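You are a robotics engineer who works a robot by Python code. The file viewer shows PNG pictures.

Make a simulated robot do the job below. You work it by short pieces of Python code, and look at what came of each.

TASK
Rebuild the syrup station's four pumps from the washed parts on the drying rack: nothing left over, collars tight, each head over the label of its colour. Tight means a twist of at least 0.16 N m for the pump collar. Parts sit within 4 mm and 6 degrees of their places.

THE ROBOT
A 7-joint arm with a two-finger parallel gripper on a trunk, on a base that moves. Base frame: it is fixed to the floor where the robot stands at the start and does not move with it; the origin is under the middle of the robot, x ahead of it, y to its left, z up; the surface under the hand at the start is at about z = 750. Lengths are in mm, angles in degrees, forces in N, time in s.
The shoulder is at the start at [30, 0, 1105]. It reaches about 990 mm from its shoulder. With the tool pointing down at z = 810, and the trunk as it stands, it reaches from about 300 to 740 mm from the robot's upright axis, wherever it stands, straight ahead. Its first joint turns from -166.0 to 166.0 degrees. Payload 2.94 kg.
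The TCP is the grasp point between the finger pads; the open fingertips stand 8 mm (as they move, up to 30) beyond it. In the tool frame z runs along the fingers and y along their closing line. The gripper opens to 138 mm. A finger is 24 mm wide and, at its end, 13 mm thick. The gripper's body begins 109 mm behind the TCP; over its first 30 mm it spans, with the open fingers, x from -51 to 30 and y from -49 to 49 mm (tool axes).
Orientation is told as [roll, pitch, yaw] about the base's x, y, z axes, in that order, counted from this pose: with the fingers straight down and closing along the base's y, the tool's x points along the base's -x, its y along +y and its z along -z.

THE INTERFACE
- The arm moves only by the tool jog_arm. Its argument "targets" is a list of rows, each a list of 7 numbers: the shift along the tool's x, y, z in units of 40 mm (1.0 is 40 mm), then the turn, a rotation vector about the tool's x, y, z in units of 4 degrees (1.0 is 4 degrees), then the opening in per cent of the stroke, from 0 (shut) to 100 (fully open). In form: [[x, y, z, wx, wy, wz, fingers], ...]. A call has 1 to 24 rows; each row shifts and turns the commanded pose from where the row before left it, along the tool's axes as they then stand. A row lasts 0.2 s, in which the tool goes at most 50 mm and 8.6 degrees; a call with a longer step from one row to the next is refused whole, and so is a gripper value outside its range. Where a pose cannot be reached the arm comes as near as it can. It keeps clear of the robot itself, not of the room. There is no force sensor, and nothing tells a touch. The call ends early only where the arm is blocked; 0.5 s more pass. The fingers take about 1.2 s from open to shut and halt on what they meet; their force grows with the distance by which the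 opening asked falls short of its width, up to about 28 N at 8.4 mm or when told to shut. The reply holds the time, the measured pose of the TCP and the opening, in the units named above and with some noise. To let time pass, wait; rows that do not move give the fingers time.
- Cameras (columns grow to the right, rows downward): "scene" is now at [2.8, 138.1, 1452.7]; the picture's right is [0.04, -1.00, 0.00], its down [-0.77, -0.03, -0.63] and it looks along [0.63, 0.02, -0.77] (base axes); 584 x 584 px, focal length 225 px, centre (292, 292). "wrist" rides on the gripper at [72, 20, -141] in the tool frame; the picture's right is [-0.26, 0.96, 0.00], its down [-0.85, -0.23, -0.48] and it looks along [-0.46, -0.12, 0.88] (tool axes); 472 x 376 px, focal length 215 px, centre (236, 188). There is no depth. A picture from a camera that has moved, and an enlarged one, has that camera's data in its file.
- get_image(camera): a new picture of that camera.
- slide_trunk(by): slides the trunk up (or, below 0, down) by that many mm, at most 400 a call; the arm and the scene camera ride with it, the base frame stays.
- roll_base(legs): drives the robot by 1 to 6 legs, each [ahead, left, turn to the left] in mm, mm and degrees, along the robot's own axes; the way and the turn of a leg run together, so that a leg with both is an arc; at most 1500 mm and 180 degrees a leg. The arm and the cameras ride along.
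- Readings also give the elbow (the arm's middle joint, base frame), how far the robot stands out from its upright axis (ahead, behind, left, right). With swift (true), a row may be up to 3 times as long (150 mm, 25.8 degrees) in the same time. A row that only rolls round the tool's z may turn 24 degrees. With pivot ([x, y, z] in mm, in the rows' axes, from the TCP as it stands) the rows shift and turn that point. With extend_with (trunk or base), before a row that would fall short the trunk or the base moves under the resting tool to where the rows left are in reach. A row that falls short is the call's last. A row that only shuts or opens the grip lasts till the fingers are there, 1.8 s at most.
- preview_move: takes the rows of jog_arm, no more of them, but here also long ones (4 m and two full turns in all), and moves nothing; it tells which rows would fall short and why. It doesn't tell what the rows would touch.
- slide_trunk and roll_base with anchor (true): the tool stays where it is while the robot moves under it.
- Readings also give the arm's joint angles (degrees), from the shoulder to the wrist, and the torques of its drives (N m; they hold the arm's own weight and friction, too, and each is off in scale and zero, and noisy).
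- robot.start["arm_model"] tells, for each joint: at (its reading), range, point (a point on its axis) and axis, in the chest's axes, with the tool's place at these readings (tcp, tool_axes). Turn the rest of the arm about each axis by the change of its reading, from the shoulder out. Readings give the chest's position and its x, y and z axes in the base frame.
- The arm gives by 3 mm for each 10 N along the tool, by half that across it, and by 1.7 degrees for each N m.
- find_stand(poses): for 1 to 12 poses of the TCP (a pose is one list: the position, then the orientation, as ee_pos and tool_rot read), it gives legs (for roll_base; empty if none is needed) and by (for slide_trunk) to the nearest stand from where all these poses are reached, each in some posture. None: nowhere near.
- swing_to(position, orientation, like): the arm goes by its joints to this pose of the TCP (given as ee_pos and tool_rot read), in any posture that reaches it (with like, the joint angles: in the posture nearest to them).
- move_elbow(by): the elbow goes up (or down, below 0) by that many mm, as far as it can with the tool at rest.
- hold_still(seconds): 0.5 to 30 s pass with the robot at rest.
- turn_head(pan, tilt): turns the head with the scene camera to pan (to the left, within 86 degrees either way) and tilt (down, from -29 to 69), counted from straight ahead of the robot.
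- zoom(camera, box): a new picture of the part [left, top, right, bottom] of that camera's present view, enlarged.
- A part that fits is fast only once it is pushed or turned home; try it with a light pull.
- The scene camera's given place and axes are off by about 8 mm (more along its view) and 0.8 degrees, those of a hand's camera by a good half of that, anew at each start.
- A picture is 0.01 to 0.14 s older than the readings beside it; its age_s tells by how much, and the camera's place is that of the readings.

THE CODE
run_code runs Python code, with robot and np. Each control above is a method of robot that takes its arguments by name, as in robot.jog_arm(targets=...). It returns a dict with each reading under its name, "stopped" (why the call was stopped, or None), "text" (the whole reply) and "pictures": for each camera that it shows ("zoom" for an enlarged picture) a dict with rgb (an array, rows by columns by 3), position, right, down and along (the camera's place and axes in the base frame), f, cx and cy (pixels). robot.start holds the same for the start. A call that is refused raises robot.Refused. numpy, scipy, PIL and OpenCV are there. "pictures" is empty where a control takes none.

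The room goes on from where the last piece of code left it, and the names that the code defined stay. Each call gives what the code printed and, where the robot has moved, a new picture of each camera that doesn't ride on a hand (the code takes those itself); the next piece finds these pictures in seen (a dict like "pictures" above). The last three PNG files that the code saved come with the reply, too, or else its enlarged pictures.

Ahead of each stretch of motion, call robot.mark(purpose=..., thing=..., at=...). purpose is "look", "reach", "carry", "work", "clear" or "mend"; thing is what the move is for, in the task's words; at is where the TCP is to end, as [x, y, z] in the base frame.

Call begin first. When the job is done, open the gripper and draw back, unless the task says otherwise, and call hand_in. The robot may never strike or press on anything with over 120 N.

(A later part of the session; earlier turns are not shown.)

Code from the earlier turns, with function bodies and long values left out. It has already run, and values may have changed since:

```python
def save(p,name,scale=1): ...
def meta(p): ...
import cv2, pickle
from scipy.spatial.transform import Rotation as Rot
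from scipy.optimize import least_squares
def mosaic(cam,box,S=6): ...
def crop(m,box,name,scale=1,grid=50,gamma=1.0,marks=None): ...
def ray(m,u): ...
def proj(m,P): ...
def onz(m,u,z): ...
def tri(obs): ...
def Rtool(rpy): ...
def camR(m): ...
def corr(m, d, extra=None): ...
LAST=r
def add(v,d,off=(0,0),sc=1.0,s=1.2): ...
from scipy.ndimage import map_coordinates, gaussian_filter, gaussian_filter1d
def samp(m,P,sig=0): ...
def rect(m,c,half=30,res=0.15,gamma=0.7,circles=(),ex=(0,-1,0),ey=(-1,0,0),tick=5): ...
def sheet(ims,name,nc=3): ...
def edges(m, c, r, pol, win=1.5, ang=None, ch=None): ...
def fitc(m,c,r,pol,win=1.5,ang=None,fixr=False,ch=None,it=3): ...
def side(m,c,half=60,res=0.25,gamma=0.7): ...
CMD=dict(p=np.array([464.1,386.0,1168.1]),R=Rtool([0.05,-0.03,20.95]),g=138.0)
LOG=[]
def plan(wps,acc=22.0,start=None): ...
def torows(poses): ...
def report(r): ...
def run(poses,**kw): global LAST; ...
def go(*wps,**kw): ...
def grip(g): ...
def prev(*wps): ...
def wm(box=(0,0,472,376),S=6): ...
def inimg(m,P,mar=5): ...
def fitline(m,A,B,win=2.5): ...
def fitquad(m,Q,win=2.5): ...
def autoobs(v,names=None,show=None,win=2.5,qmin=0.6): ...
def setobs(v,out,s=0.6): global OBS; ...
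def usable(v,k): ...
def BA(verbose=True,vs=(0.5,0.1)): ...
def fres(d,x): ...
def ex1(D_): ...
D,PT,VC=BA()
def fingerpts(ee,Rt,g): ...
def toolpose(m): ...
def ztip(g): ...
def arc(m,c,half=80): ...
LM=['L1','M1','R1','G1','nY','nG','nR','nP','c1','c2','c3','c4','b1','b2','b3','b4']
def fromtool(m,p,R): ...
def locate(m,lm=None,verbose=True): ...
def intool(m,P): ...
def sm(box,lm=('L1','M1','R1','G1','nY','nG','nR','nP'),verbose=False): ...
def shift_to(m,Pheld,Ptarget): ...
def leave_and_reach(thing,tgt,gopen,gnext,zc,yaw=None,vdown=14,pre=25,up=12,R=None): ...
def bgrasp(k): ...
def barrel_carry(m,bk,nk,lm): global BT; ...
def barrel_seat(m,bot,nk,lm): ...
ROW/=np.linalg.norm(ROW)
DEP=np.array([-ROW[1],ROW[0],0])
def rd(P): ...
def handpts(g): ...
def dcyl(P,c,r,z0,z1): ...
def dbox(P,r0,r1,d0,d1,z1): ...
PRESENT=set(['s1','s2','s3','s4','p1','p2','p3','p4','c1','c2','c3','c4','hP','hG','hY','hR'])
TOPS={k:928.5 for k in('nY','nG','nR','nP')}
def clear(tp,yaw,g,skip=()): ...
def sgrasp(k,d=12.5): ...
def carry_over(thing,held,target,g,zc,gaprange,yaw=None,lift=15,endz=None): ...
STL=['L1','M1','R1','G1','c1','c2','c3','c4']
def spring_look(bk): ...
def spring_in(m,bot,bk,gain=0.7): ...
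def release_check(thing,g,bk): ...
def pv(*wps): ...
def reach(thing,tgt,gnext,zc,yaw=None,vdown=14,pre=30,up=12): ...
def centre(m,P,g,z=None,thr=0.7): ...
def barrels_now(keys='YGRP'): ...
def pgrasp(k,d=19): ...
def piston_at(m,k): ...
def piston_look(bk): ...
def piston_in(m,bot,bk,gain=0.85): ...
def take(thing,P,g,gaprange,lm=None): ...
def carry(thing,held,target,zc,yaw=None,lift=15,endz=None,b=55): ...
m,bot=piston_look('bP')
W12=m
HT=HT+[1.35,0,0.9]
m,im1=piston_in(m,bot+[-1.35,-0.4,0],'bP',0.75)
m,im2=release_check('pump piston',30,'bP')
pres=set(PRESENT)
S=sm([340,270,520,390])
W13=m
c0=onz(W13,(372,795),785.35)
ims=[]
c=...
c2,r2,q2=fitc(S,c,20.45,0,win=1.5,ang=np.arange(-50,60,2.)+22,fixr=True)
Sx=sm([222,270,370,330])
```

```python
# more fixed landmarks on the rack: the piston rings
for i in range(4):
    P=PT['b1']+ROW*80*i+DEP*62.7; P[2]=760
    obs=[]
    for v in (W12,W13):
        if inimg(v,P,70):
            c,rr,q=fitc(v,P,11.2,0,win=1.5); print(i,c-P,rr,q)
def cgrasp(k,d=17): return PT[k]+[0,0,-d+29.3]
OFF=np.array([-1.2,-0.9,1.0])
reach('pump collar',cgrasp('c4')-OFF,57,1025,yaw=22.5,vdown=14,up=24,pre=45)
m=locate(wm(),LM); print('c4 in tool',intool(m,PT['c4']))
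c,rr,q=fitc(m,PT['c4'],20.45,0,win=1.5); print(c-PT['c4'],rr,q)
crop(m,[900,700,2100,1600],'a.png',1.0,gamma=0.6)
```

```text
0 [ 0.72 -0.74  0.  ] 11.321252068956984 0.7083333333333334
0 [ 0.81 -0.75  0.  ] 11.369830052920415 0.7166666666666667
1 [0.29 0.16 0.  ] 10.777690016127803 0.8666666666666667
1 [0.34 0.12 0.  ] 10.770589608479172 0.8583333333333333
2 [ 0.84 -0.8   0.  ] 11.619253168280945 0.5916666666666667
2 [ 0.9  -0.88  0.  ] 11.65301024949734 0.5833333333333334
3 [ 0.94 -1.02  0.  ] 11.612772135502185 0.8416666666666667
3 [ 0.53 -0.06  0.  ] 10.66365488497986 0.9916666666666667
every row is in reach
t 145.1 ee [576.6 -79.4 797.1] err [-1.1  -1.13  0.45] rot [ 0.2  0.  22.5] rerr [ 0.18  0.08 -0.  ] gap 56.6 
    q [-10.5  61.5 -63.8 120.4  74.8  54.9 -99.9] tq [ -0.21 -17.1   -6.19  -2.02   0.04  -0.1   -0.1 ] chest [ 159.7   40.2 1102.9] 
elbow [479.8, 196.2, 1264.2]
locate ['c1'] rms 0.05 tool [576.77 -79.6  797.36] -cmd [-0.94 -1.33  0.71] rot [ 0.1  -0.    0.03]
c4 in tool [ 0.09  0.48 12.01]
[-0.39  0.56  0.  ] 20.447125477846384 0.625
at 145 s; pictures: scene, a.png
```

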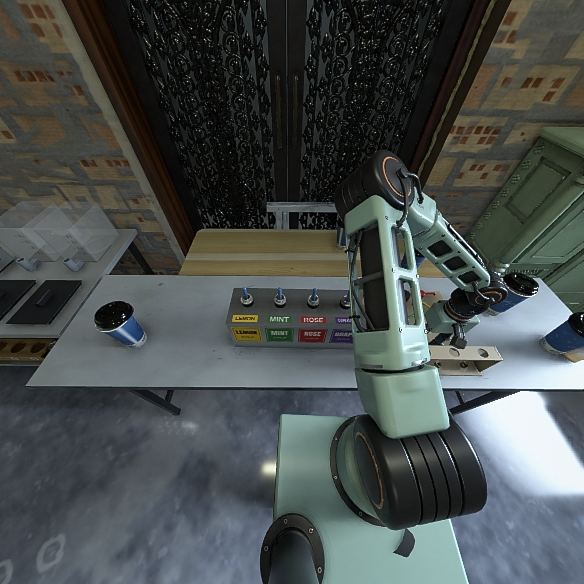

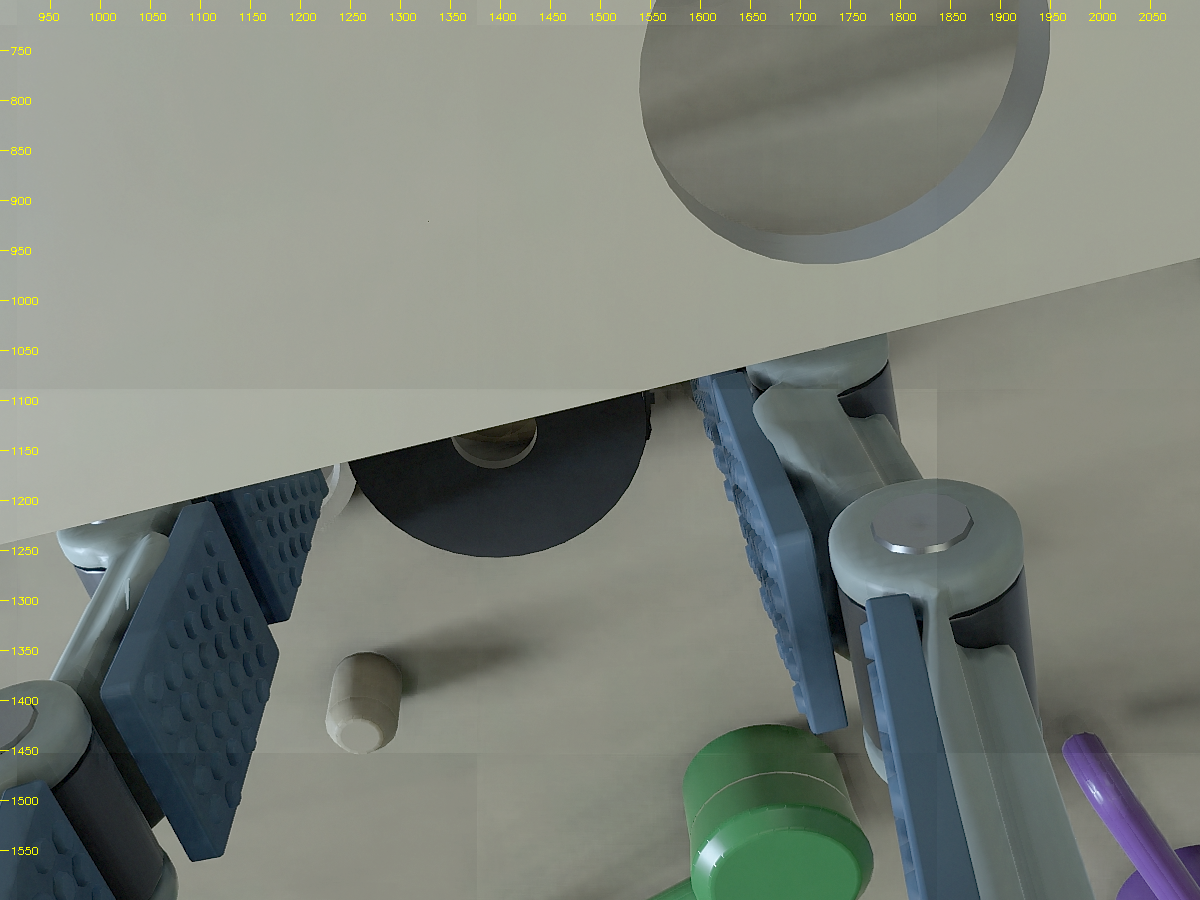

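```python
LM.remove('c4'); PRESENT.discard('c4')
CH=31.15
def collar_held(m,h,show=True):
    """collar top in the tool frame, from its hole and rim"""
    P=m['tp']+m['tR']@h
    c,rr,q=fitc(m,P,20.45,0,win=1.5); c2,r2,q2=fitc(m,P,5.72,0,win=1.5)
    print('rim',c-P,round(rr,2),round(q,2),'hole',c2-P,round(r2,2),round(q2,2))
    return c,rr,q
robot.mark(purpose='reach',thing='pump collar',at=[float(a) for a in CMD['p']])
r=grip(40.0)
HT=np.array([0.25,0,12.0]); OFFS=np.array([-1.3,-1.2,0.5])
AIM=PT['nP']+[-0.15,-0.45,0]
carry('pump collar',HT,[AIM[0],AIM[1],967+11],1040,yaw=118,endz=946,lift=25)
m=locate(wm(),[k for k in STL if k in LM])
c,rr,q=collar_held(m,HT); print('top-neck',c-PT['nP'])
S=sm([280,230,400,330])
crop(m,[700,500,2200,1700],'a.png',0.9,gamma=0.6)
sheet([rect(m,c,30,0.1,gamma=0.5,circles=[(c,20.45),(c,5.72)]),side(S,c-[0,0,30],60,0.2,gamma=0.5)],'b.png')
```

```text
t 145.6 ee [577.2 -80.8 797.1] err [-0.5  -2.53  0.45] rot [ 0.2  0.  22.5] rerr [ 0.18  0.08 -0.  ] gap 42.8 
    q [-10.6  61.4 -63.9 120.5  74.7  54.9 -99.8] tq [ -0.75 -17.22  -6.64  -2.15  -0.1    0.04  -0.05] chest [ 159.8   40.1 1102.9] 
every row is in reach
t 150.8 ee [540.2 182.3 991.2] err [-1.11 -2.16  1.7 ] rot [  0.1  -0.1 118. ] rerr [0.04 0.14 0.  ] gap 42.8 
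    q [ -68.    33.8  -85.8  121.2   38.8   62.4 -134.5] tq [ -1.02 -10.7   -4.79  -6.02  -0.13  -0.01  -0.06] chest [ 159.9   40.1 1102.9] 
elbow [227.3, 254.6, 1400.0]
locate ['L1', 'c1'] rms 0.07 tool [540.58 183.28 991.06] -cmd [-0.74 -1.18  1.56] rot [-0.02  0.03  0.02]
rim [ 0.24 -1.01  0.  ] 20.99 0.64 hole [ 0.14 -0.89  0.  ] 5.4 0.71
top-neck [ 0.65 -1.45 64.01]
at 151 s; pictures: scene, a.png, b.png
```

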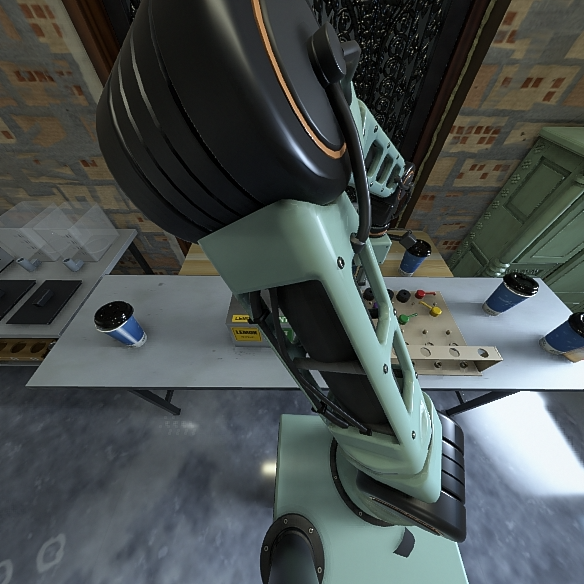

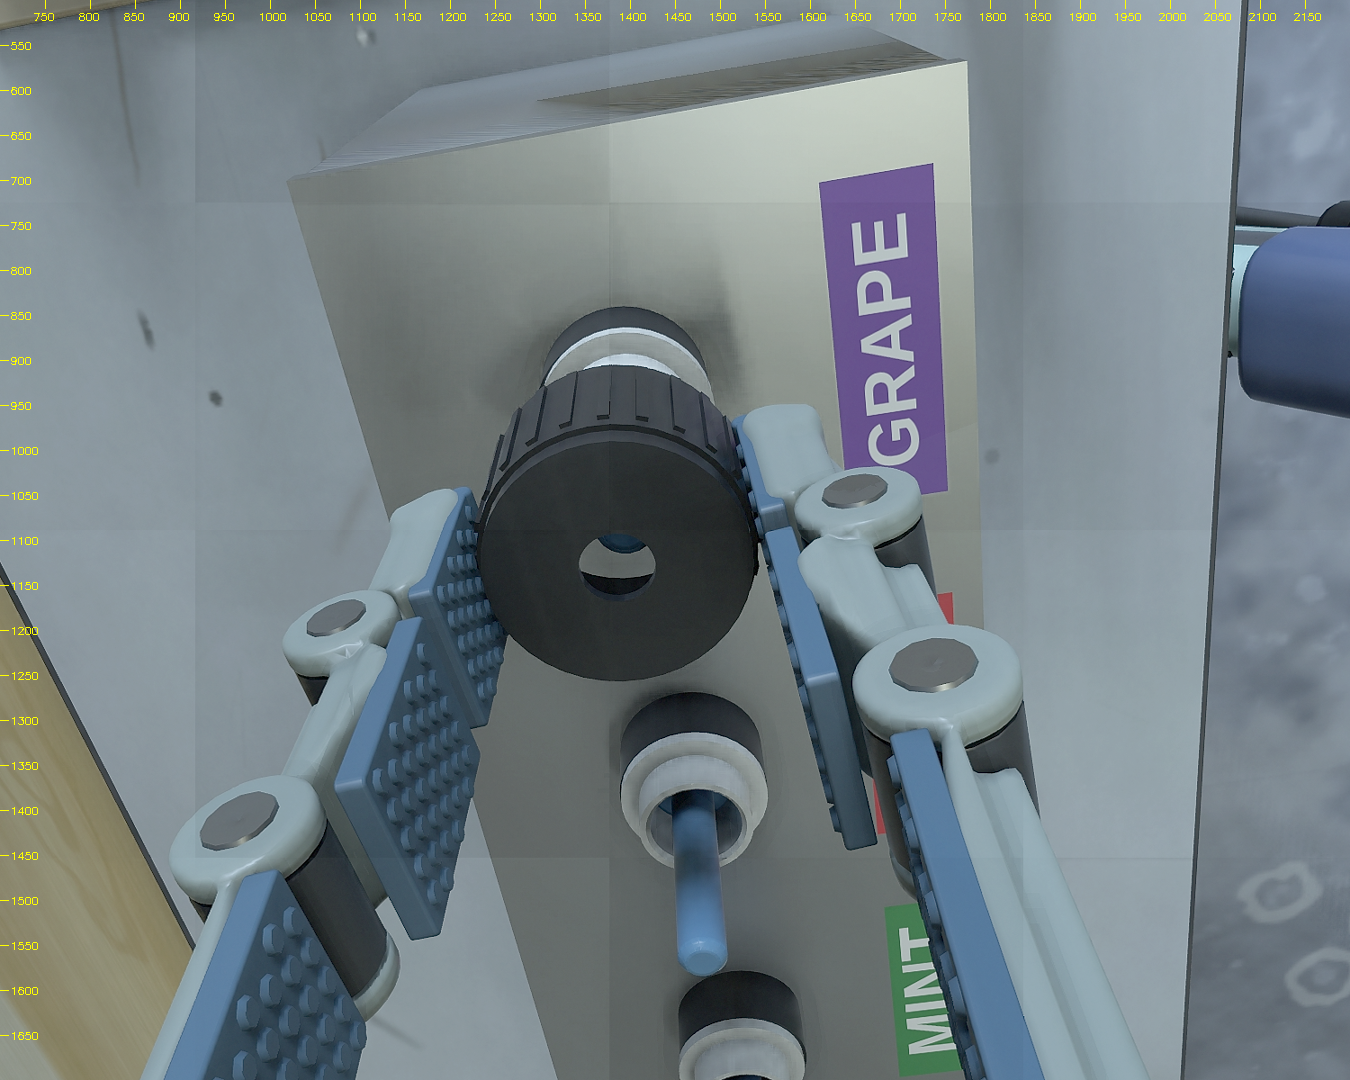

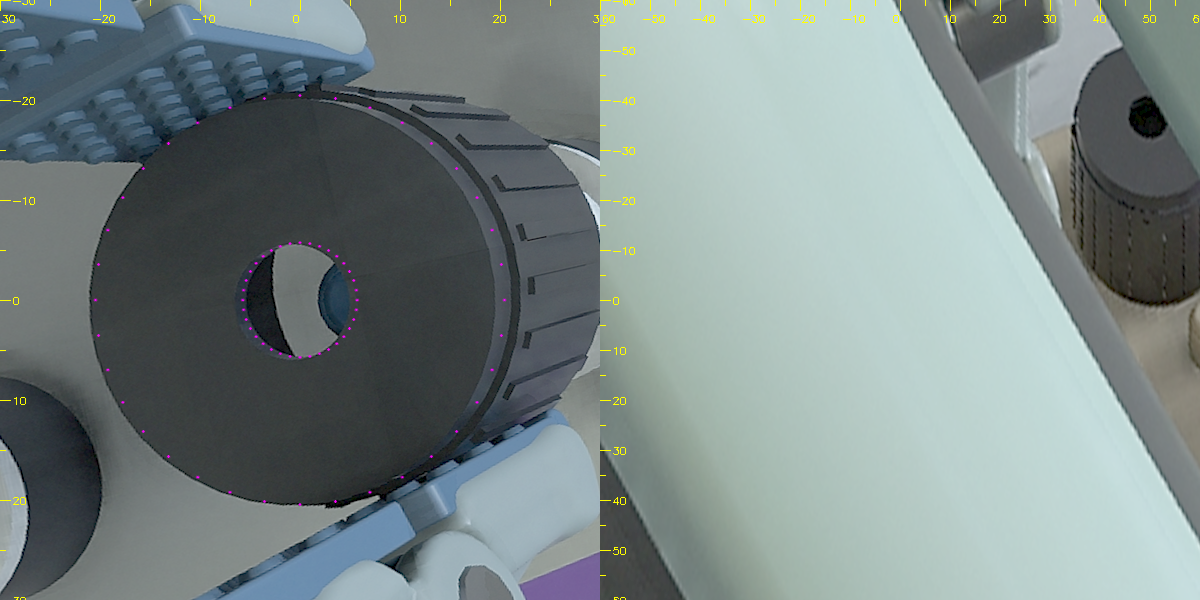

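```python
ks=['stNL','stNR','stFR','stFL']
for v in ['W1','W5','S2']:
    Q=np.array([PT[k] for k in ks]); Q[:,2]=PT['L1'][2]
    if inimg(VC[v],Q):
        Q2,q=fitquad(VC[v],Q,1.5); print(v,(Q2-Q)[:,:2].ravel(),q)
        if v=='W1': QST=Q2
LINES=[(QST[i],QST[(i+1)%4]) for i in range(4)]+[(PT[a+str(i+1)],PT[a+str((i+1)%4+1)]) for a in 'LMRG' for i in range(4)]
EP=[];EN=[];EI=[]
for j,(a,b) in enumerate(LINES):
    L=np.linalg.norm(b-a); d=(b-a)/L; n_=int(L/(3 if L>100 else 1.5))
    for f in np.linspace(0.06,0.94,n_): EP.append(a+(b-a)*f); EN.append([-d[1],d[0],0]); EI.append(j)
EP=np.array(EP);EN=np.array(EN);EI=np.array(EI)
def refine(m,verbose=True):
    p0,R_=m['tp'],m['tR']; x=np.zeros(6)
    def mk(x): return fromtool(m,p0+x[:3],Rot.from_rotvec(np.radians(x[3:])).as_matrix()@R_)
    h,w_=m['rgb'].shape[:2]
    for it,win in enumerate((1.8,0.9,0.6)):
        v=mk(x); u=proj(v,EP); k=(u[:,0]>20)&(u[:,0]<w_-20)&(u[:,1]>20)&(u[:,1]<h-20)&((EP-v['position'])@v['along']>30)
        t=np.arange(-win-.4,win+.4,0.03); I=samp(v,EP[k][:,None,:]+EN[k][:,None,:]*t[None,:,None]).astype(float)
        g=np.linalg.norm(gaussian_filter1d(I,4,axis=1,order=1),axis=2); g[:,:12]=0; g[:,-12:]=0
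        o=t[g.argmax(1)]; st=g.max(1); ok=(st>0.9)&(np.abs(o)<win-0.05)
        P=EP[k][ok];N=EN[k][ok]; U=proj(v,P+N*o[ok][:,None]); T=np.stack([N[:,1],-N[:,0],0*N[:,0]],1)
        tu=proj(v,P+T)-proj(v,P); nu=np.stack([-tu[:,1],tu[:,0]],1); nu/=np.linalg.norm(nu,axis=1)[:,None]
        if len(P)<30: print('refine: too few'); return m
        s=least_squares(lambda x:np.r_[((proj(mk(x),P)-U)*nu).sum(1)/2.0,x/np.array([1,1,1,.15,.15,.15])],x,loss='cauchy',f_scale=1.0 if it==0 else 0.4); x=s.x
    o=mk(x); o['tp'],o['tR']=toolpose(o)
    if verbose: print('refine n',int((np.abs(s.fun[:-6])<0.5).sum()),'of',len(P),'d',x,'tool',o['tp'],'-cmd',o['tp']-m['cmd'],'rot',np.degrees(Rot.from_matrix(o['tR']@m['cmdR'].T).as_rotvec()))
    return o
_=refine(W12); _=refine(W13)
m=refine(m)
def topface(m,P,win=1.2):
    """centre of a collar's top from the rim half away from the camera and the hole's far edge"""
    a=arc(m,P,75)+180
    c,rr,q=fitc(m,P,20.45,0,win=win,ang=a,fixr=True)
    c2,r2,q2=fitc(m,P,5.72,0,win=win,ang=arc(m,P,85),fixr=True)
    print('rim',c-P,round(q,2),'hole',c2-P,round(q2,2)); return c,c2
P=m['tp']+m['tR']@HT; c,c2=topface(m,P); print(c-PT['nP'],c2-PT['nP'])
sheet([rect(m,c,30,0.08,gamma=0.5,circles=[(c,20.45),(c,5.72)]),rect(m,PT['nP']+[0,0,52],10,0.0267,gamma=0.5,circles=[(PT['nP']+[-0.4,-1.1,0],3.2)])],'b.png')
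```

```text
W1 [-0.19  0.24  0.31 -0.06  0.16 -0.05  0.13  0.21] 0.925
W5 [-0.21  0.33  0.29 -0.1   0.14  0.02  0.04  0.29] 0.75
S2 [-0.36  0.22  0.2  -0.2   0.09 -0.21  0.01  0.16] 0.925
refine n 570 of 578 d [-0.08 -0.1  -0.12  0.07 -0.05  0.01] tool [ 540.72  181.77 1013.08] -cmd [-1.35 -1.73  0.43] rot [ 0.07 -0.06  0.16]
refine n 529 of 536 d [-0.1  -0.09 -0.02  0.08 -0.07  0.  ] tool [541.63 182.37 980.09] -cmd [-1.19 -2.05  0.69] rot [ 0.03 -0.1   0.18]
refine n 501 of 550 d [-0.07  0.08 -0.02  0.04 -0.07  0.02] tool [540.5  183.36 991.04] -cmd [-0.81 -1.09  1.54] rot [ 0.02 -0.04  0.04]
rim [ 0.11 -0.4   0.  ] 0.92 hole [ 0.05 -0.32  0.  ] 0.98
[ 0.46 -0.74 63.99] [ 0.4  -0.66 63.99]
at 151 s; pictures: b.png
```

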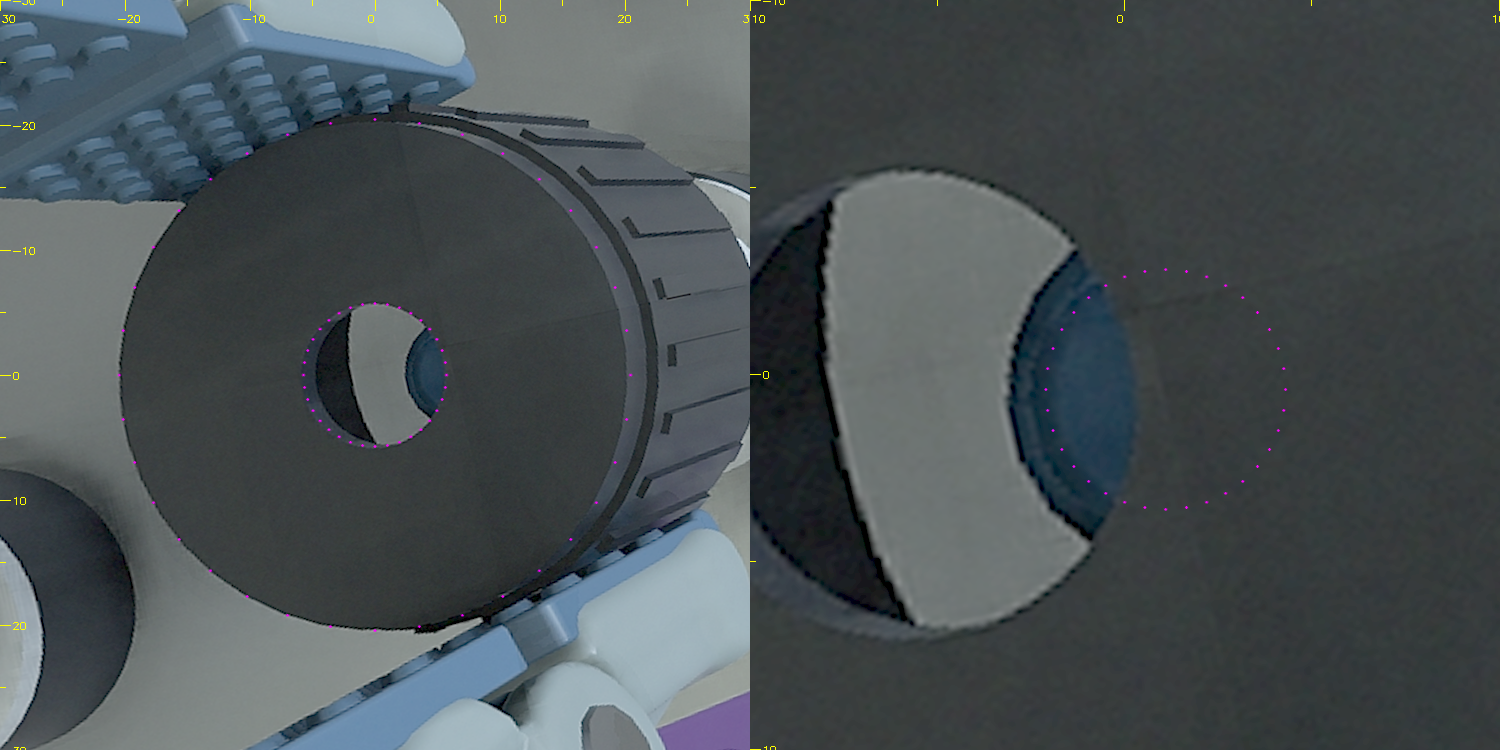

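```python
HT=intool(m,(c+c2)/2); print(HT)
def look(lm=None):
    return refine(locate(wm(),[k for k in STL if k in LM],verbose=False))
def collar_state(nk,name=None):
    m=look(); P=m['tp']+m['tR']@HT
    c,rr,q=fitc(m,P,20.45,0,win=1.2,ang=arc(m,P,75)+180,fixr=True)
    print('  top by tool',P-PT[nk],'z',round(P[2],2),'seen in tool',intool(m,c)-HT,round(q,2))
    ex=m['tR'][:,1]; ey=-m['tR'][:,0]
    im=rect(m,P,35,0.1,gamma=0.5,circles=[(P,20.45)],ex=-ex*np.array([1,1,0]),ey=-ey*np.array([1,1,0]))
    return m,im
t=CMD['p']+0.8*np.r_[(AIM-(c+c2)/2)[:2],0]
zc=lambda top: top+HT[2]-0.7
go(dict(p=t+[0,0,-4],b=2,v=5),dict(p=[t[0],t[1],zc(964)],v=6),dict(p=[t[0],t[1],zc(951)],v=10),dict(p=[t[0],t[1],zc(942)],v=4))
m,im=collar_state('nP'); sheet([im],'a.png')
```

```text
[ 0.6  0.1 12. ]
t 152.5 ee [541.3 183.8 953.6] err [ 0.45 -0.86  0.3 ] rot [  0.1  -0.1 118.1] rerr [0.04 0.14 0.1 ] gap 42.8 
    q [ -63.6   35.9  -79.8  123.7   43.1   57.8 -137.5] tq [ -0.39 -10.42  -4.13  -5.47  -0.05  -0.22  -0.12] chest [ 159.6   40.2 1103.4] 
refine n 396 of 464 d [-0.42  0.17  0.6   0.   -0.08  0.02] tool [540.06 183.73 955.03] -cmd [-0.79 -0.93  1.73] rot [-0.01 -0.02  0.1 ]
  top by tool [-0.02 -0.34 27.98] z 943.03 seen in tool [0.17 0.04 0.  ] 0.88
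at 152 s; pictures: scene, a.png
```

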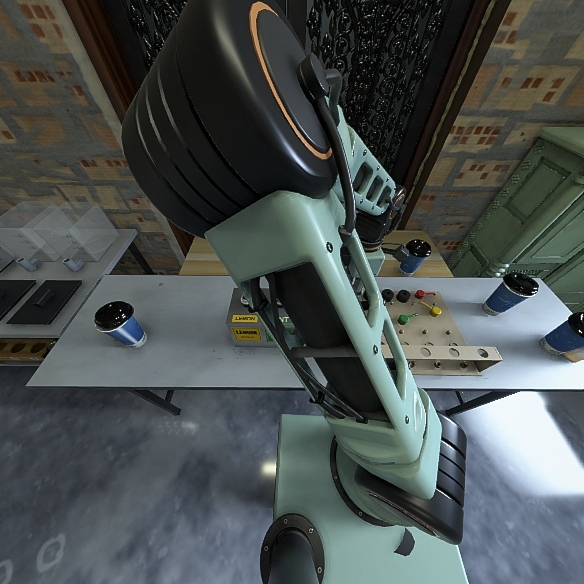

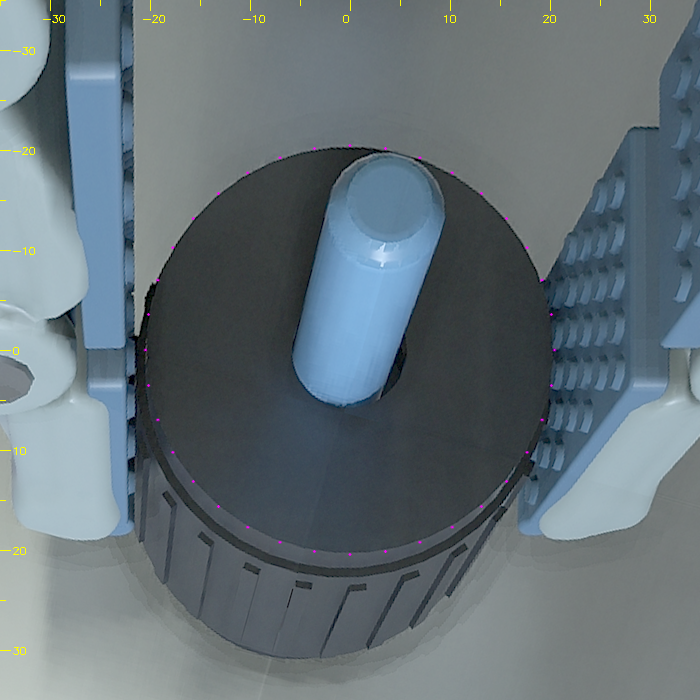

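```python
go(dict(p=CMD['p']+[0,0,-6],v=3))
m,im=collar_state('nP'); sheet([im],'a.png')
```

```text
t 153.2 ee [539.8 182.6 950.2] err [-1.05 -2.06  2.9 ] rot [  0.1  -0.1 118. ] rerr [0.04 0.14 0.  ] gap 42.8 
    q [ -62.9   36.1  -79.   123.8   43.5   57.2 -137.7] tq [-0.19 -9.9  -3.61 -4.87  0.27 -0.49 -0.16] chest [ 159.3   39.9 1103.4] 
refine n 383 of 450 d [-0.36  0.17  1.    0.03 -0.04 -0.01] tool [540.3  183.4  950.91] -cmd [-0.56 -1.26  3.61] rot [ 0.01 -0.01 -0.02]
  top by tool [ 0.21 -0.67 23.86] z 938.91 seen in tool [-1.09  1.14 -0.  ] 0.37
at 153 s; pictures: scene, a.png
```

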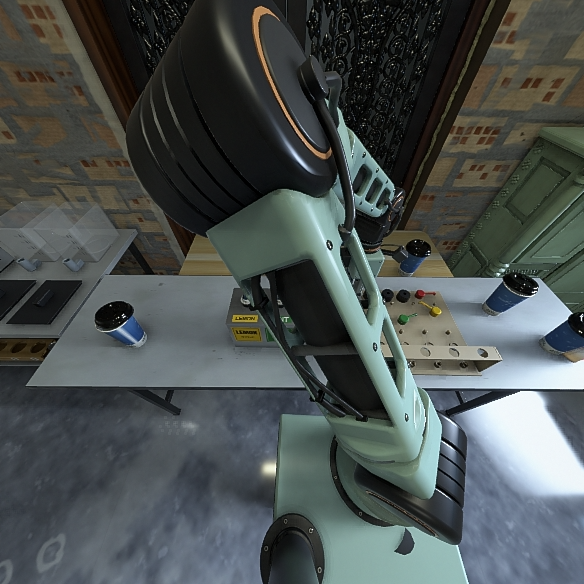

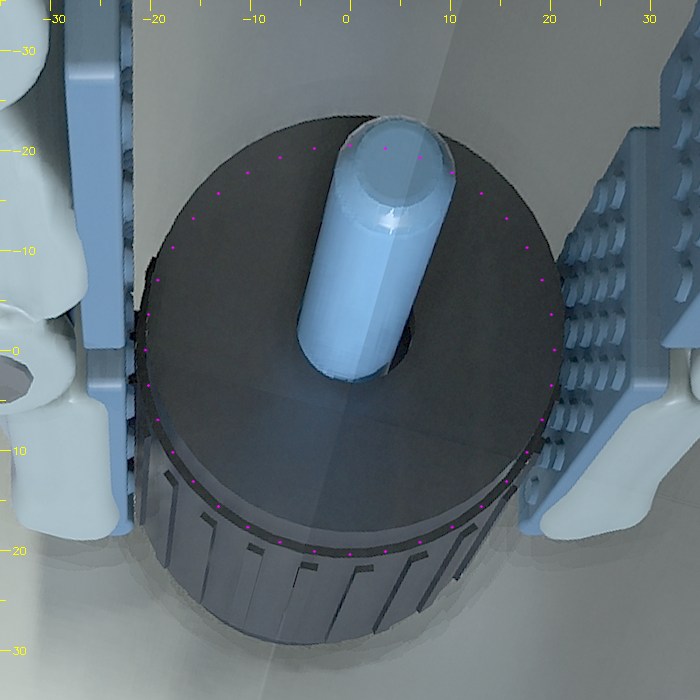

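```python
def collar_fit(m,nk,zs=np.arange(928,950,1.0)):
    best=None
    for z in zs:
        P=np.array([PT[nk][0],PT[nk][1],z]); E,st=edges(m,P,20.45,1,win=0.7,ang=np.r_[arc(m,P,60),arc(m,P,60)+180]); sc=np.mean(np.minimum(st,1.0))
        if best is None or sc>best[0]: best=(sc,P)
    P=best[1]
    for it in range(3):
        ang=np.r_[arc(m,P,65),arc(m,P,70)+180]
        c,rr,q=fitc(m,P,20.45,1,win=0.8,ang=ang,it=2)
        P=m['position']+(c-m['position'])*20.45/rr
    # blend: height if the centre were on the neck's axis
    d=P-m['position']; h=PT[nk][:2]-m['position'][:2]; zax=m['position'][2]+d[2]*(h@d[:2])/(d[:2]@d[:2])
    return P,zax,q
def collar_state(nk,m=None):
    m=m or look(); P,zax,q=collar_fit(m,nk)
    print('  collar top',P-[PT[nk][0],PT[nk][1],0],'z if on axis %.1f q %.2f'%(zax,q),'in tool',intool(m,P))
    ex=m['tR'][:,1]; ey=-m['tR'][:,0]
    im=rect(m,P,35,0.14,gamma=0.5,circles=[(P,20.45)],ex=-ex*np.array([1,1,0]),ey=-ey*np.array([1,1,0]))
    return m,P,im
m,P,im=collar_state('nP',m); sheet([im],'a.png')
```

```text
collar top [ -0.17   0.29 941.89] z if on axis 942.4 q 0.89 in tool [-0.42 -0.02  9.03]
at 153 s; pictures: a.png
```

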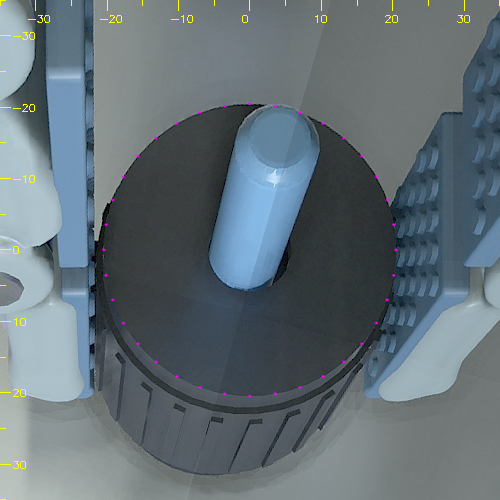

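```python
def yaw_now(): 
    return float(np.degrees(np.arctan2(-CMD['R'][1,0],-CMD['R'][0,0])))
def turn(deg,dz=0,g=None,w=18,dxy=(0,0),lead=None):
    """roll about the upright: deg>0 is clockwise from above"""
    g=CMD['g'] if g is None else g
    n=max(2,int(np.ceil(abs(deg)/w))+1); wt=np.ones(n); 
    if n>2: wt[0]=0.55; wt[-1]=0.45
    f=np.cumsum(wt)/wt.sum(); p=CMD['p'].copy(); R=CMD['R'].copy()
    ps=[(p+np.array([dxy[0],dxy[1],dz])*a,Rot.from_euler('z',-deg*a,degrees=True).as_matrix()@R,g) for a in f]
    return run((lead or [])+ps)
robot.mark(purpose='work',thing='pump collar',at=[float(a) for a in CMD['p']])
grip(36.8)
turn(90,dz=-0.5,w=15)
m,P,im=collar_state('nP'); sheet([im],'a.png')
```

```text
t 153.8 ee [539.8 182.5 950. ] err [-1.05 -2.16  2.7 ] rot [  0.1   0.  117.8] rerr [-0.05  0.09 -0.2 ] gap 42.8 
    q [ -63.    36.1  -79.   123.9   43.5   57.2 -137.7] tq [ -0.02 -10.3   -4.02  -4.81  -0.1   -0.24  -0.01] chest [ 159.5   40.1 1103.3] 
t 155.6 ee [539.6 183.2 949.2] err [-1.25 -1.46  2.4 ] rot [-0.2 -0.3 28.4] rerr [-0.03 -0.36  0.4 ] gap 42.8 
    q [-65.5  55.  -91.3 124.4  59.6  71.8 -61.9] tq [  0.19 -12.66  -5.29  -3.68   0.08  -0.05  -0.01] chest [ 159.3   41.7 1105.8] 
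refine n 480 of 507 d [-0.09 -0.07  0.03  0.11 -0.11  0.01] tool [539.79 183.34 949.74] -cmd [-1.06 -1.32  2.94] rot [ 0.12 -0.41  0.58]
  collar top [  0.1    0.05 941.08] z if on axis 941.3 q 0.51 in tool [-0.55 -0.1   8.67]
at 156 s; pictures: scene, a.png
```

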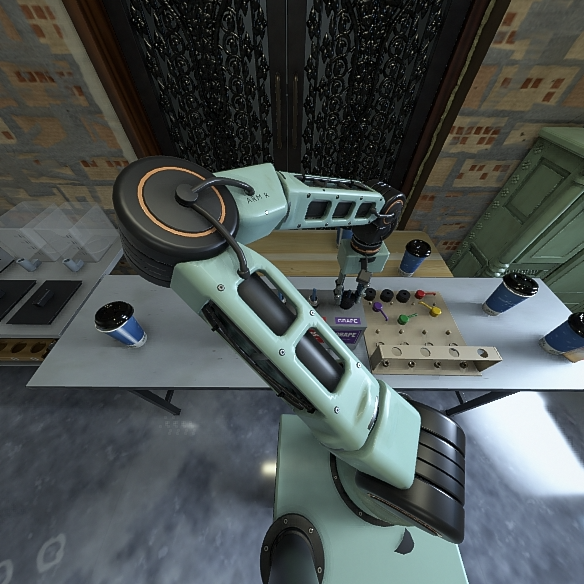

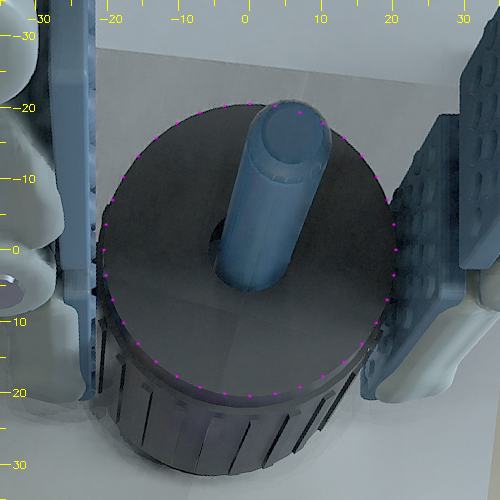

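```python
S=sm([300,260,390,330]); i0=side(S,PT['nP']+[0,0,10],45,0.18,gamma=0.5)
turn(100,dz=-0.8,w=15)
m,P,im=collar_state('nP')
S=sm([300,260,390,330]); i1=side(S,PT['nP']+[0,0,10],45,0.18,gamma=0.5)
sheet([im,i0,i1],'a.png'); print(LAST['elbow'])
```

```text
t 157.5 ee [540.2 183.7 948.8] err [-0.65 -0.96  2.8 ] rot [ -0.1  -0.2 -72.1] rerr [-0.22  0.03 -0.1 ] gap 42.8 
    q [-63.6  71.6 -99.9 124.1  69.2  87.5  31.5] tq [  0.02 -13.68  -5.95  -2.34   0.28  -0.08   0.  ] chest [ 159.3   41.6 1103.3] 
refine n 302 of 343 d [ 0.15  0.07 -0.03 -0.06  0.13  0.02] tool [540.26 183.89 948.81] -cmd [-0.59 -0.76  2.81] rot [-0.22  0.03  0.14]
  collar top [ -0.09   1.33 936.86] z if on axis 934.4 q 0.54 in tool [ 0.94  0.25 11.95]
[251.9, 389.6, 1226.0]
at 157 s; pictures: scene, a.png
```

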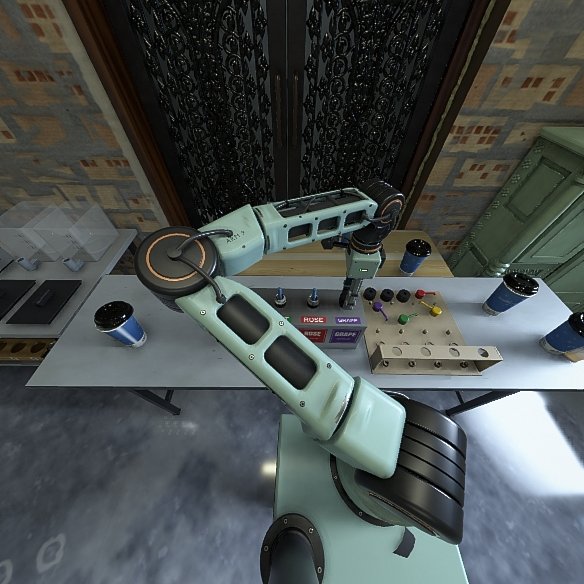

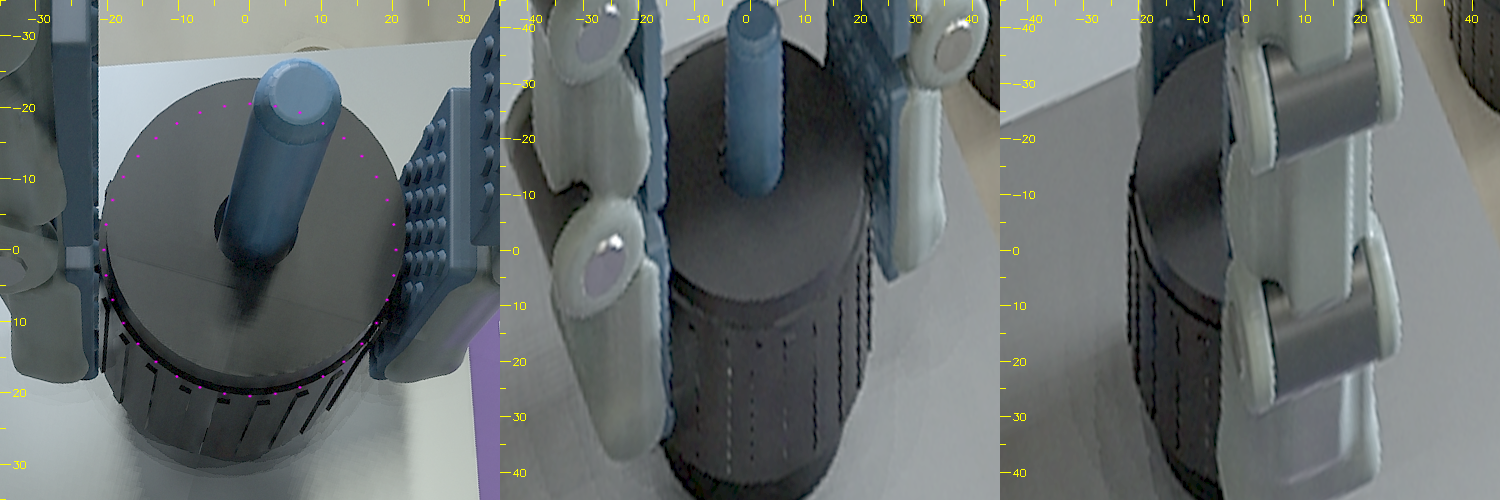

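```python
def collar_fit(m,nk,h0):
    P=m['tp']+m['tR']@h0
    c,rr,q=fitc(m,P,20.45,0,win=1.5,ang=arc(m,P,65)+180,fixr=True)
    # far rim only: take the collar to lie on the neck's axis
    d=c-m['position']; e=d[:2]/np.linalg.norm(d[:2]); far=c+np.r_[e*20.45,0]-m['position']
    h=(PT[nk][:2]+e*20.45-m['position'][:2])@e; z=m['position'][2]+far[2]*h/(far[:2]@e)
    return np.r_[PT[nk][:2],z],q
def collar_state(nk,m=None):
    global HT
    m=m or look(); P,q=collar_fit(m,nk,HT)
    print('  collar top z %.1f q %.2f'%(P[2],q),'in tool',intool(m,P))
    ex=m['tR'][:,1]; ey=-m['tR'][:,0]
    im=rect(m,P,35,0.14,gamma=0.5,circles=[(P,20.45)],ex=-ex*np.array([1,1,0]),ey=-ey*np.array([1,1,0]))
    return m,P,im
HT=np.array([-0.5,0,8.7])
m,P,i0=collar_state('nP',m)
turn(65,dz=-0.3,w=15); m,P,i1=collar_state('nP')
if LAST['joint torques'][6]<0.15 and abs(LOG[-1]['er'][2])<0.8:
    turn(60,dz=-0.4,w=15); m,P,i2=collar_state('nP'); sheet([i0,i1,i2],'a.png')
else: sheet([i0,i1],'a.png')
print(LAST['elbow'])
```

```text
collar top z 940.3 q 0.83 in tool [-0.37 -0.09  8.47]
t 159.0 ee [540.3 183.6 948.3] err [-0.55 -1.06  2.6 ] rot [   0.    0. -137.] rerr [ 0.  0. -0.] gap 42.8 
    q [ -61.8   79.7 -103.8  124.2   73.8   95.4   93.5] tq [ -0.78 -14.65  -6.86  -2.12  -0.07   0.     0.03] chest [ 160.7   41.2 1105.6] 
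refine n 429 of 503 d [-0.12 -0.02 -0.16  0.02  0.01 -0.01] tool [540.34 183.59 948.22] -cmd [-0.51 -1.07  2.52] rot [ 0.08 -0.03  0.06]
  collar top z 940.0 q 0.76 in tool [-0.12  0.04  8.2 ]
t 160.4 ee [540.3 182.9 948.2] err [-0.55 -1.76  2.9 ] rot [  0.    0.2 162.7] rerr [-0.06 -0.19 -0.3 ] gap 42.8 
    q [ -61.    82.6 -105.4  124.2   75.2   98.3  153. ] tq [ -0.22 -14.84  -7.04  -1.08   0.03  -0.08   0.01] chest [ 160.5   43.3 1105.3] 
refine n 515 of 574 d [ 0.17 -0.06  0.2   0.03 -0.    0.03] tool [540.37 183.47 947.65] -cmd [-0.48 -1.19  2.35] rot [ 0.06 -0.07 -0.18]
  collar top z 939.5 q 0.74 in tool [-0.1   0.02  8.17]
[272.6, 401.0, 1160.9]
at 160 s; pictures: scene, a.png
```

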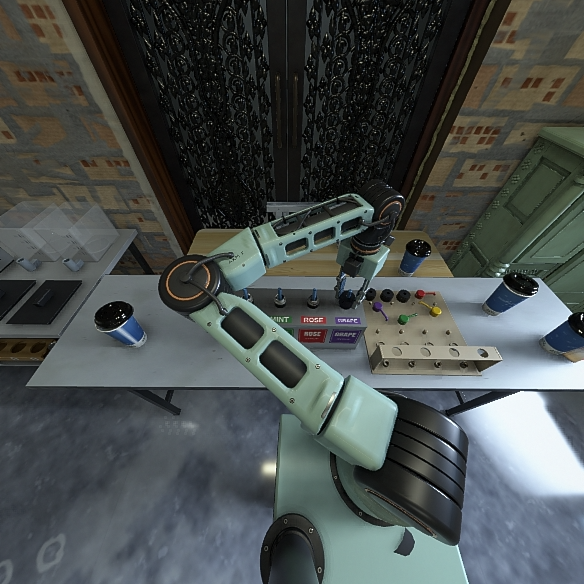

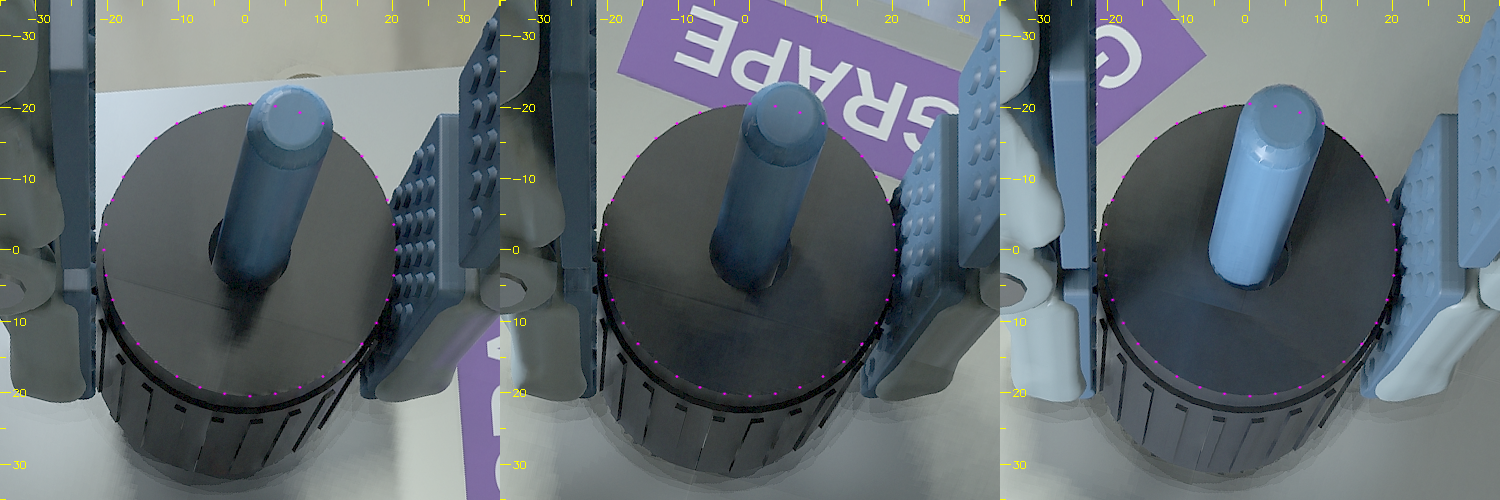

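```python
def regrip(deg,g=36.8,dz=0):
    grip(52)
    turn(-deg,w=23.5,dz=0)
    return grip(g)
regrip(315)
m=look(); HT=intool(m,np.r_[PT['nP'][:2],939.5]); print(HT)
m,P,i0=collar_state('nP',m); ims=[i0]
for i in range(2):
    turn(70,dz=-0.58,w=16); m,P,i1=collar_state('nP'); ims.append(i1)
    if LAST['joint torques'][6]>0.12: break
sheet(ims,'a.png'); print(LAST['elbow'])
```

```text
t 160.9 ee [539.7 182.5 947.3] err [-1.15 -2.16  2.  ] rot [  0.    0.2 162.6] rerr [-0.06 -0.19 -0.4 ] gap 52.1 
    q [ -61.    82.7 -105.3  124.3   75.3   98.2  153. ] tq [ -0.24 -15.79  -7.27  -1.55   0.01   0.    -0.12] chest [ 160.6   43.3 1105.3] 
t 164.4 ee [541.4 182.8 946.5] err [ 0.55 -1.86  1.2 ] rot [ -0.3   0.  118.1] rerr [ 0.14 -0.26  0.1 ] gap 52.1 
    q [ -60.2   30.7  -73.3  124.4   38.3   52.5 -133.2] tq [ -0.85 -10.45  -4.09  -5.4    0.01  -0.04   0.05] chest [ 160.7   43.3 1105.4] 
t 165.1 ee [539.9 182.8 946.5] err [-0.95 -1.86  1.2 ] rot [ -0.1   0.  118.2] rerr [ 0.05 -0.09  0.2 ] gap 42.3 
    q [ -60.2   30.8  -73.3  124.4   38.2   52.5 -133.2] tq [ -0.41 -11.77  -3.77  -6.01  -0.09   0.01  -0.14] chest [ 160.6   43.3 1105.4] 
refine n 376 of 445 d [-0.09 -0.1  -0.28  0.06 -0.11  0.07] tool [540.29 183.08 946.42] -cmd [-0.56 -1.57  1.12] rot [ 0.11 -0.23  0.29]
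[-0.36 -0.16  6.92]
  collar top z 939.8 q 0.73 in tool [-0.36 -0.16  6.67]
t 166.7 ee [539.5 182.9 946. ] err [-1.35 -1.76  1.28] rot [-0.1  0.3 47.8] rerr [-0.29  0.13 -0.2 ] gap 42.3 
    q [-64.7  45.5 -85.1 124.3  52.4  63.5 -75.2] tq [ -0.1  -12.9   -5.46  -6.62   0.48  -0.08   0.02] chest [ 160.5   43.2 1105.1] 
refine n 532 of 556 d [-0.1  -0.04 -0.03  0.12 -0.13  0.01] tool [539.81 183.15 945.8 ] -cmd [-1.04 -1.5   1.08] rot [-0.01 -0.12 -0.1 ]
  collar top z 938.8 q 0.79 in tool [-0.56 -0.12  7.03]
t 168.3 ee [539.3 182.6 945.3] err [-1.55 -2.06  1.16] rot [ -0.1  -0.1 -22. ] rerr [-0.13 -0.06 -0.  ] gap 42.3 
    q [-65.   59.7 -93.  124.4  62.8  75.6 -13.8] tq [ -0.54 -14.26  -6.78  -3.99  -0.07  -0.01  -0.13] chest [ 159.9   42.2 1105.8] 
refine n 344 of 346 d [-0.02  0.06  0.18  0.03  0.02  0.02] tool [539.77 183.75 945.34] -cmd [-1.08 -0.91  1.2 ] rot [-0.02  0.01  0.16]
  collar top z 938.3 q 0.73 in tool [-0.58 -0.05  7.06]
[244.3, 354.3, 1289.7]
at 168 s; pictures: scene, a.png
```

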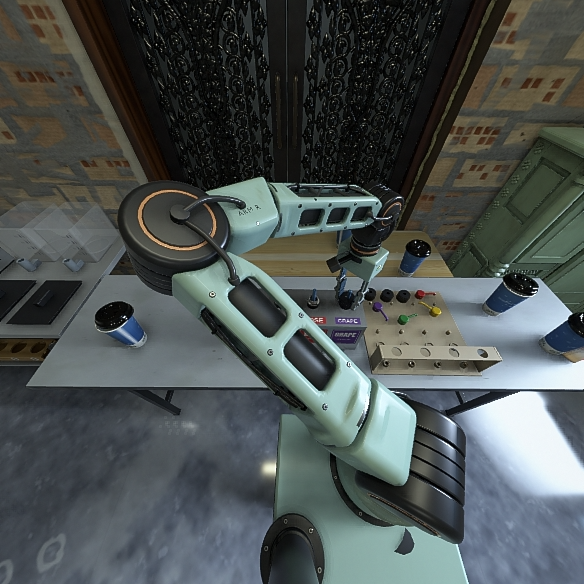

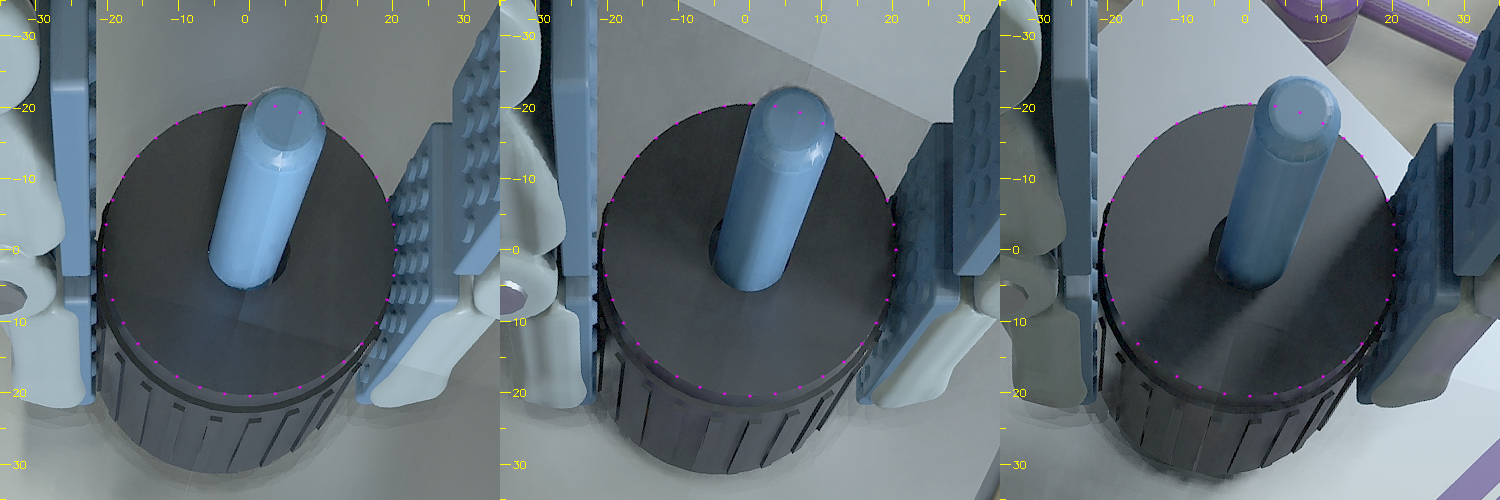

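```python
def ribs(m,P):
    a=np.radians(np.arange(-38,70,0.25)); dz=np.arange(7,20,0.5)
    L=np.stack([21.6*np.cos(a)[None,:]+0*dz[:,None],21.6*np.sin(a)[None,:]+0*dz[:,None],dz[:,None]+0*a[None,:]],-1)
    I=samp(m,P+L@m['tR'].T).astype(float).mean(2); pr=I.mean(0); pr=pr-gaussian_filter1d(pr,20)
    e=np.abs(gaussian_filter1d(pr,1.5,order=1)); ph=np.angle((pr*np.exp(-1j*24*a))[20:-60].sum()); 
    return np.degrees(ph)/24,np.clip((I-I.mean())*5+128,0,255).astype(np.uint8)
STR=[]
def rb(m,P):
    ph,im=ribs(m,P); STR.append(cv2.resize(np.repeat(im[...,None],3,2),None,fx=2,fy=2)); print('  rib phase %.1f'%ph); sheet(STR[-8:],'r.png',1)
rb(m,P); ims=[]
for i in range(2):
    turn(86,dz=-0.7,w=16); m,P,i1=collar_state('nP'); ims.append(i1); rb(m,P)
    if LAST['joint torques'][6]>0.12: break
sheet(ims,'a.png'); print(LAST['elbow'])
```

```text
rib phase -4.3
t 170.1 ee [540.3 181.9 944.3] err [-0.55 -2.76  0.86] rot [   0.     0.1 -107.9] rerr [ 0.1  -0.03  0.1 ] gap 42.3 
    q [-63.3  72.7 -99.6 124.4  70.5  87.9  66.8] tq [ -1.07 -15.16  -7.71  -2.64   0.06   0.07  -0.04] chest [ 159.9   42.3 1105.5] 
refine n 320 of 402 d [ 0.01 -0.05 -0.04  0.01  0.04 -0.01] tool [540.35 183.89 944.47] -cmd [-0.5  -0.77  1.03] rot [ 0.12 -0.03  0.11]
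  collar top z 937.6 q 0.73 in tool [-0.42  0.06  6.88]
  rib phase -1.1
t 171.8 ee [540.6 182.9 944.4] err [-0.25 -1.76  1.66] rot [  0.1   0.1 165.9] rerr [-0.12 -0.07 -0.1 ] gap 42.0 
    q [ -61.2   83.  -104.6  124.5   75.8   97.7  149.9] tq [ -0.55 -16.36  -7.7   -1.57  -0.05   0.09  -0.06] chest [ 159.5   42.1 1107.5] 
refine n 486 of 538 d [0.12 0.08 0.07 0.02 0.02 0.06] tool [540.65 183.5  943.59] -cmd [-0.2  -1.16  0.85] rot [-0.1  -0.02  0.04]
  collar top z 936.8 q 0.74 in tool [-0.36  0.09  6.83]
  rib phase -1.7
[265.9, 404.1, 1157.5]
at 172 s; pictures: scene, r.png, a.png
```

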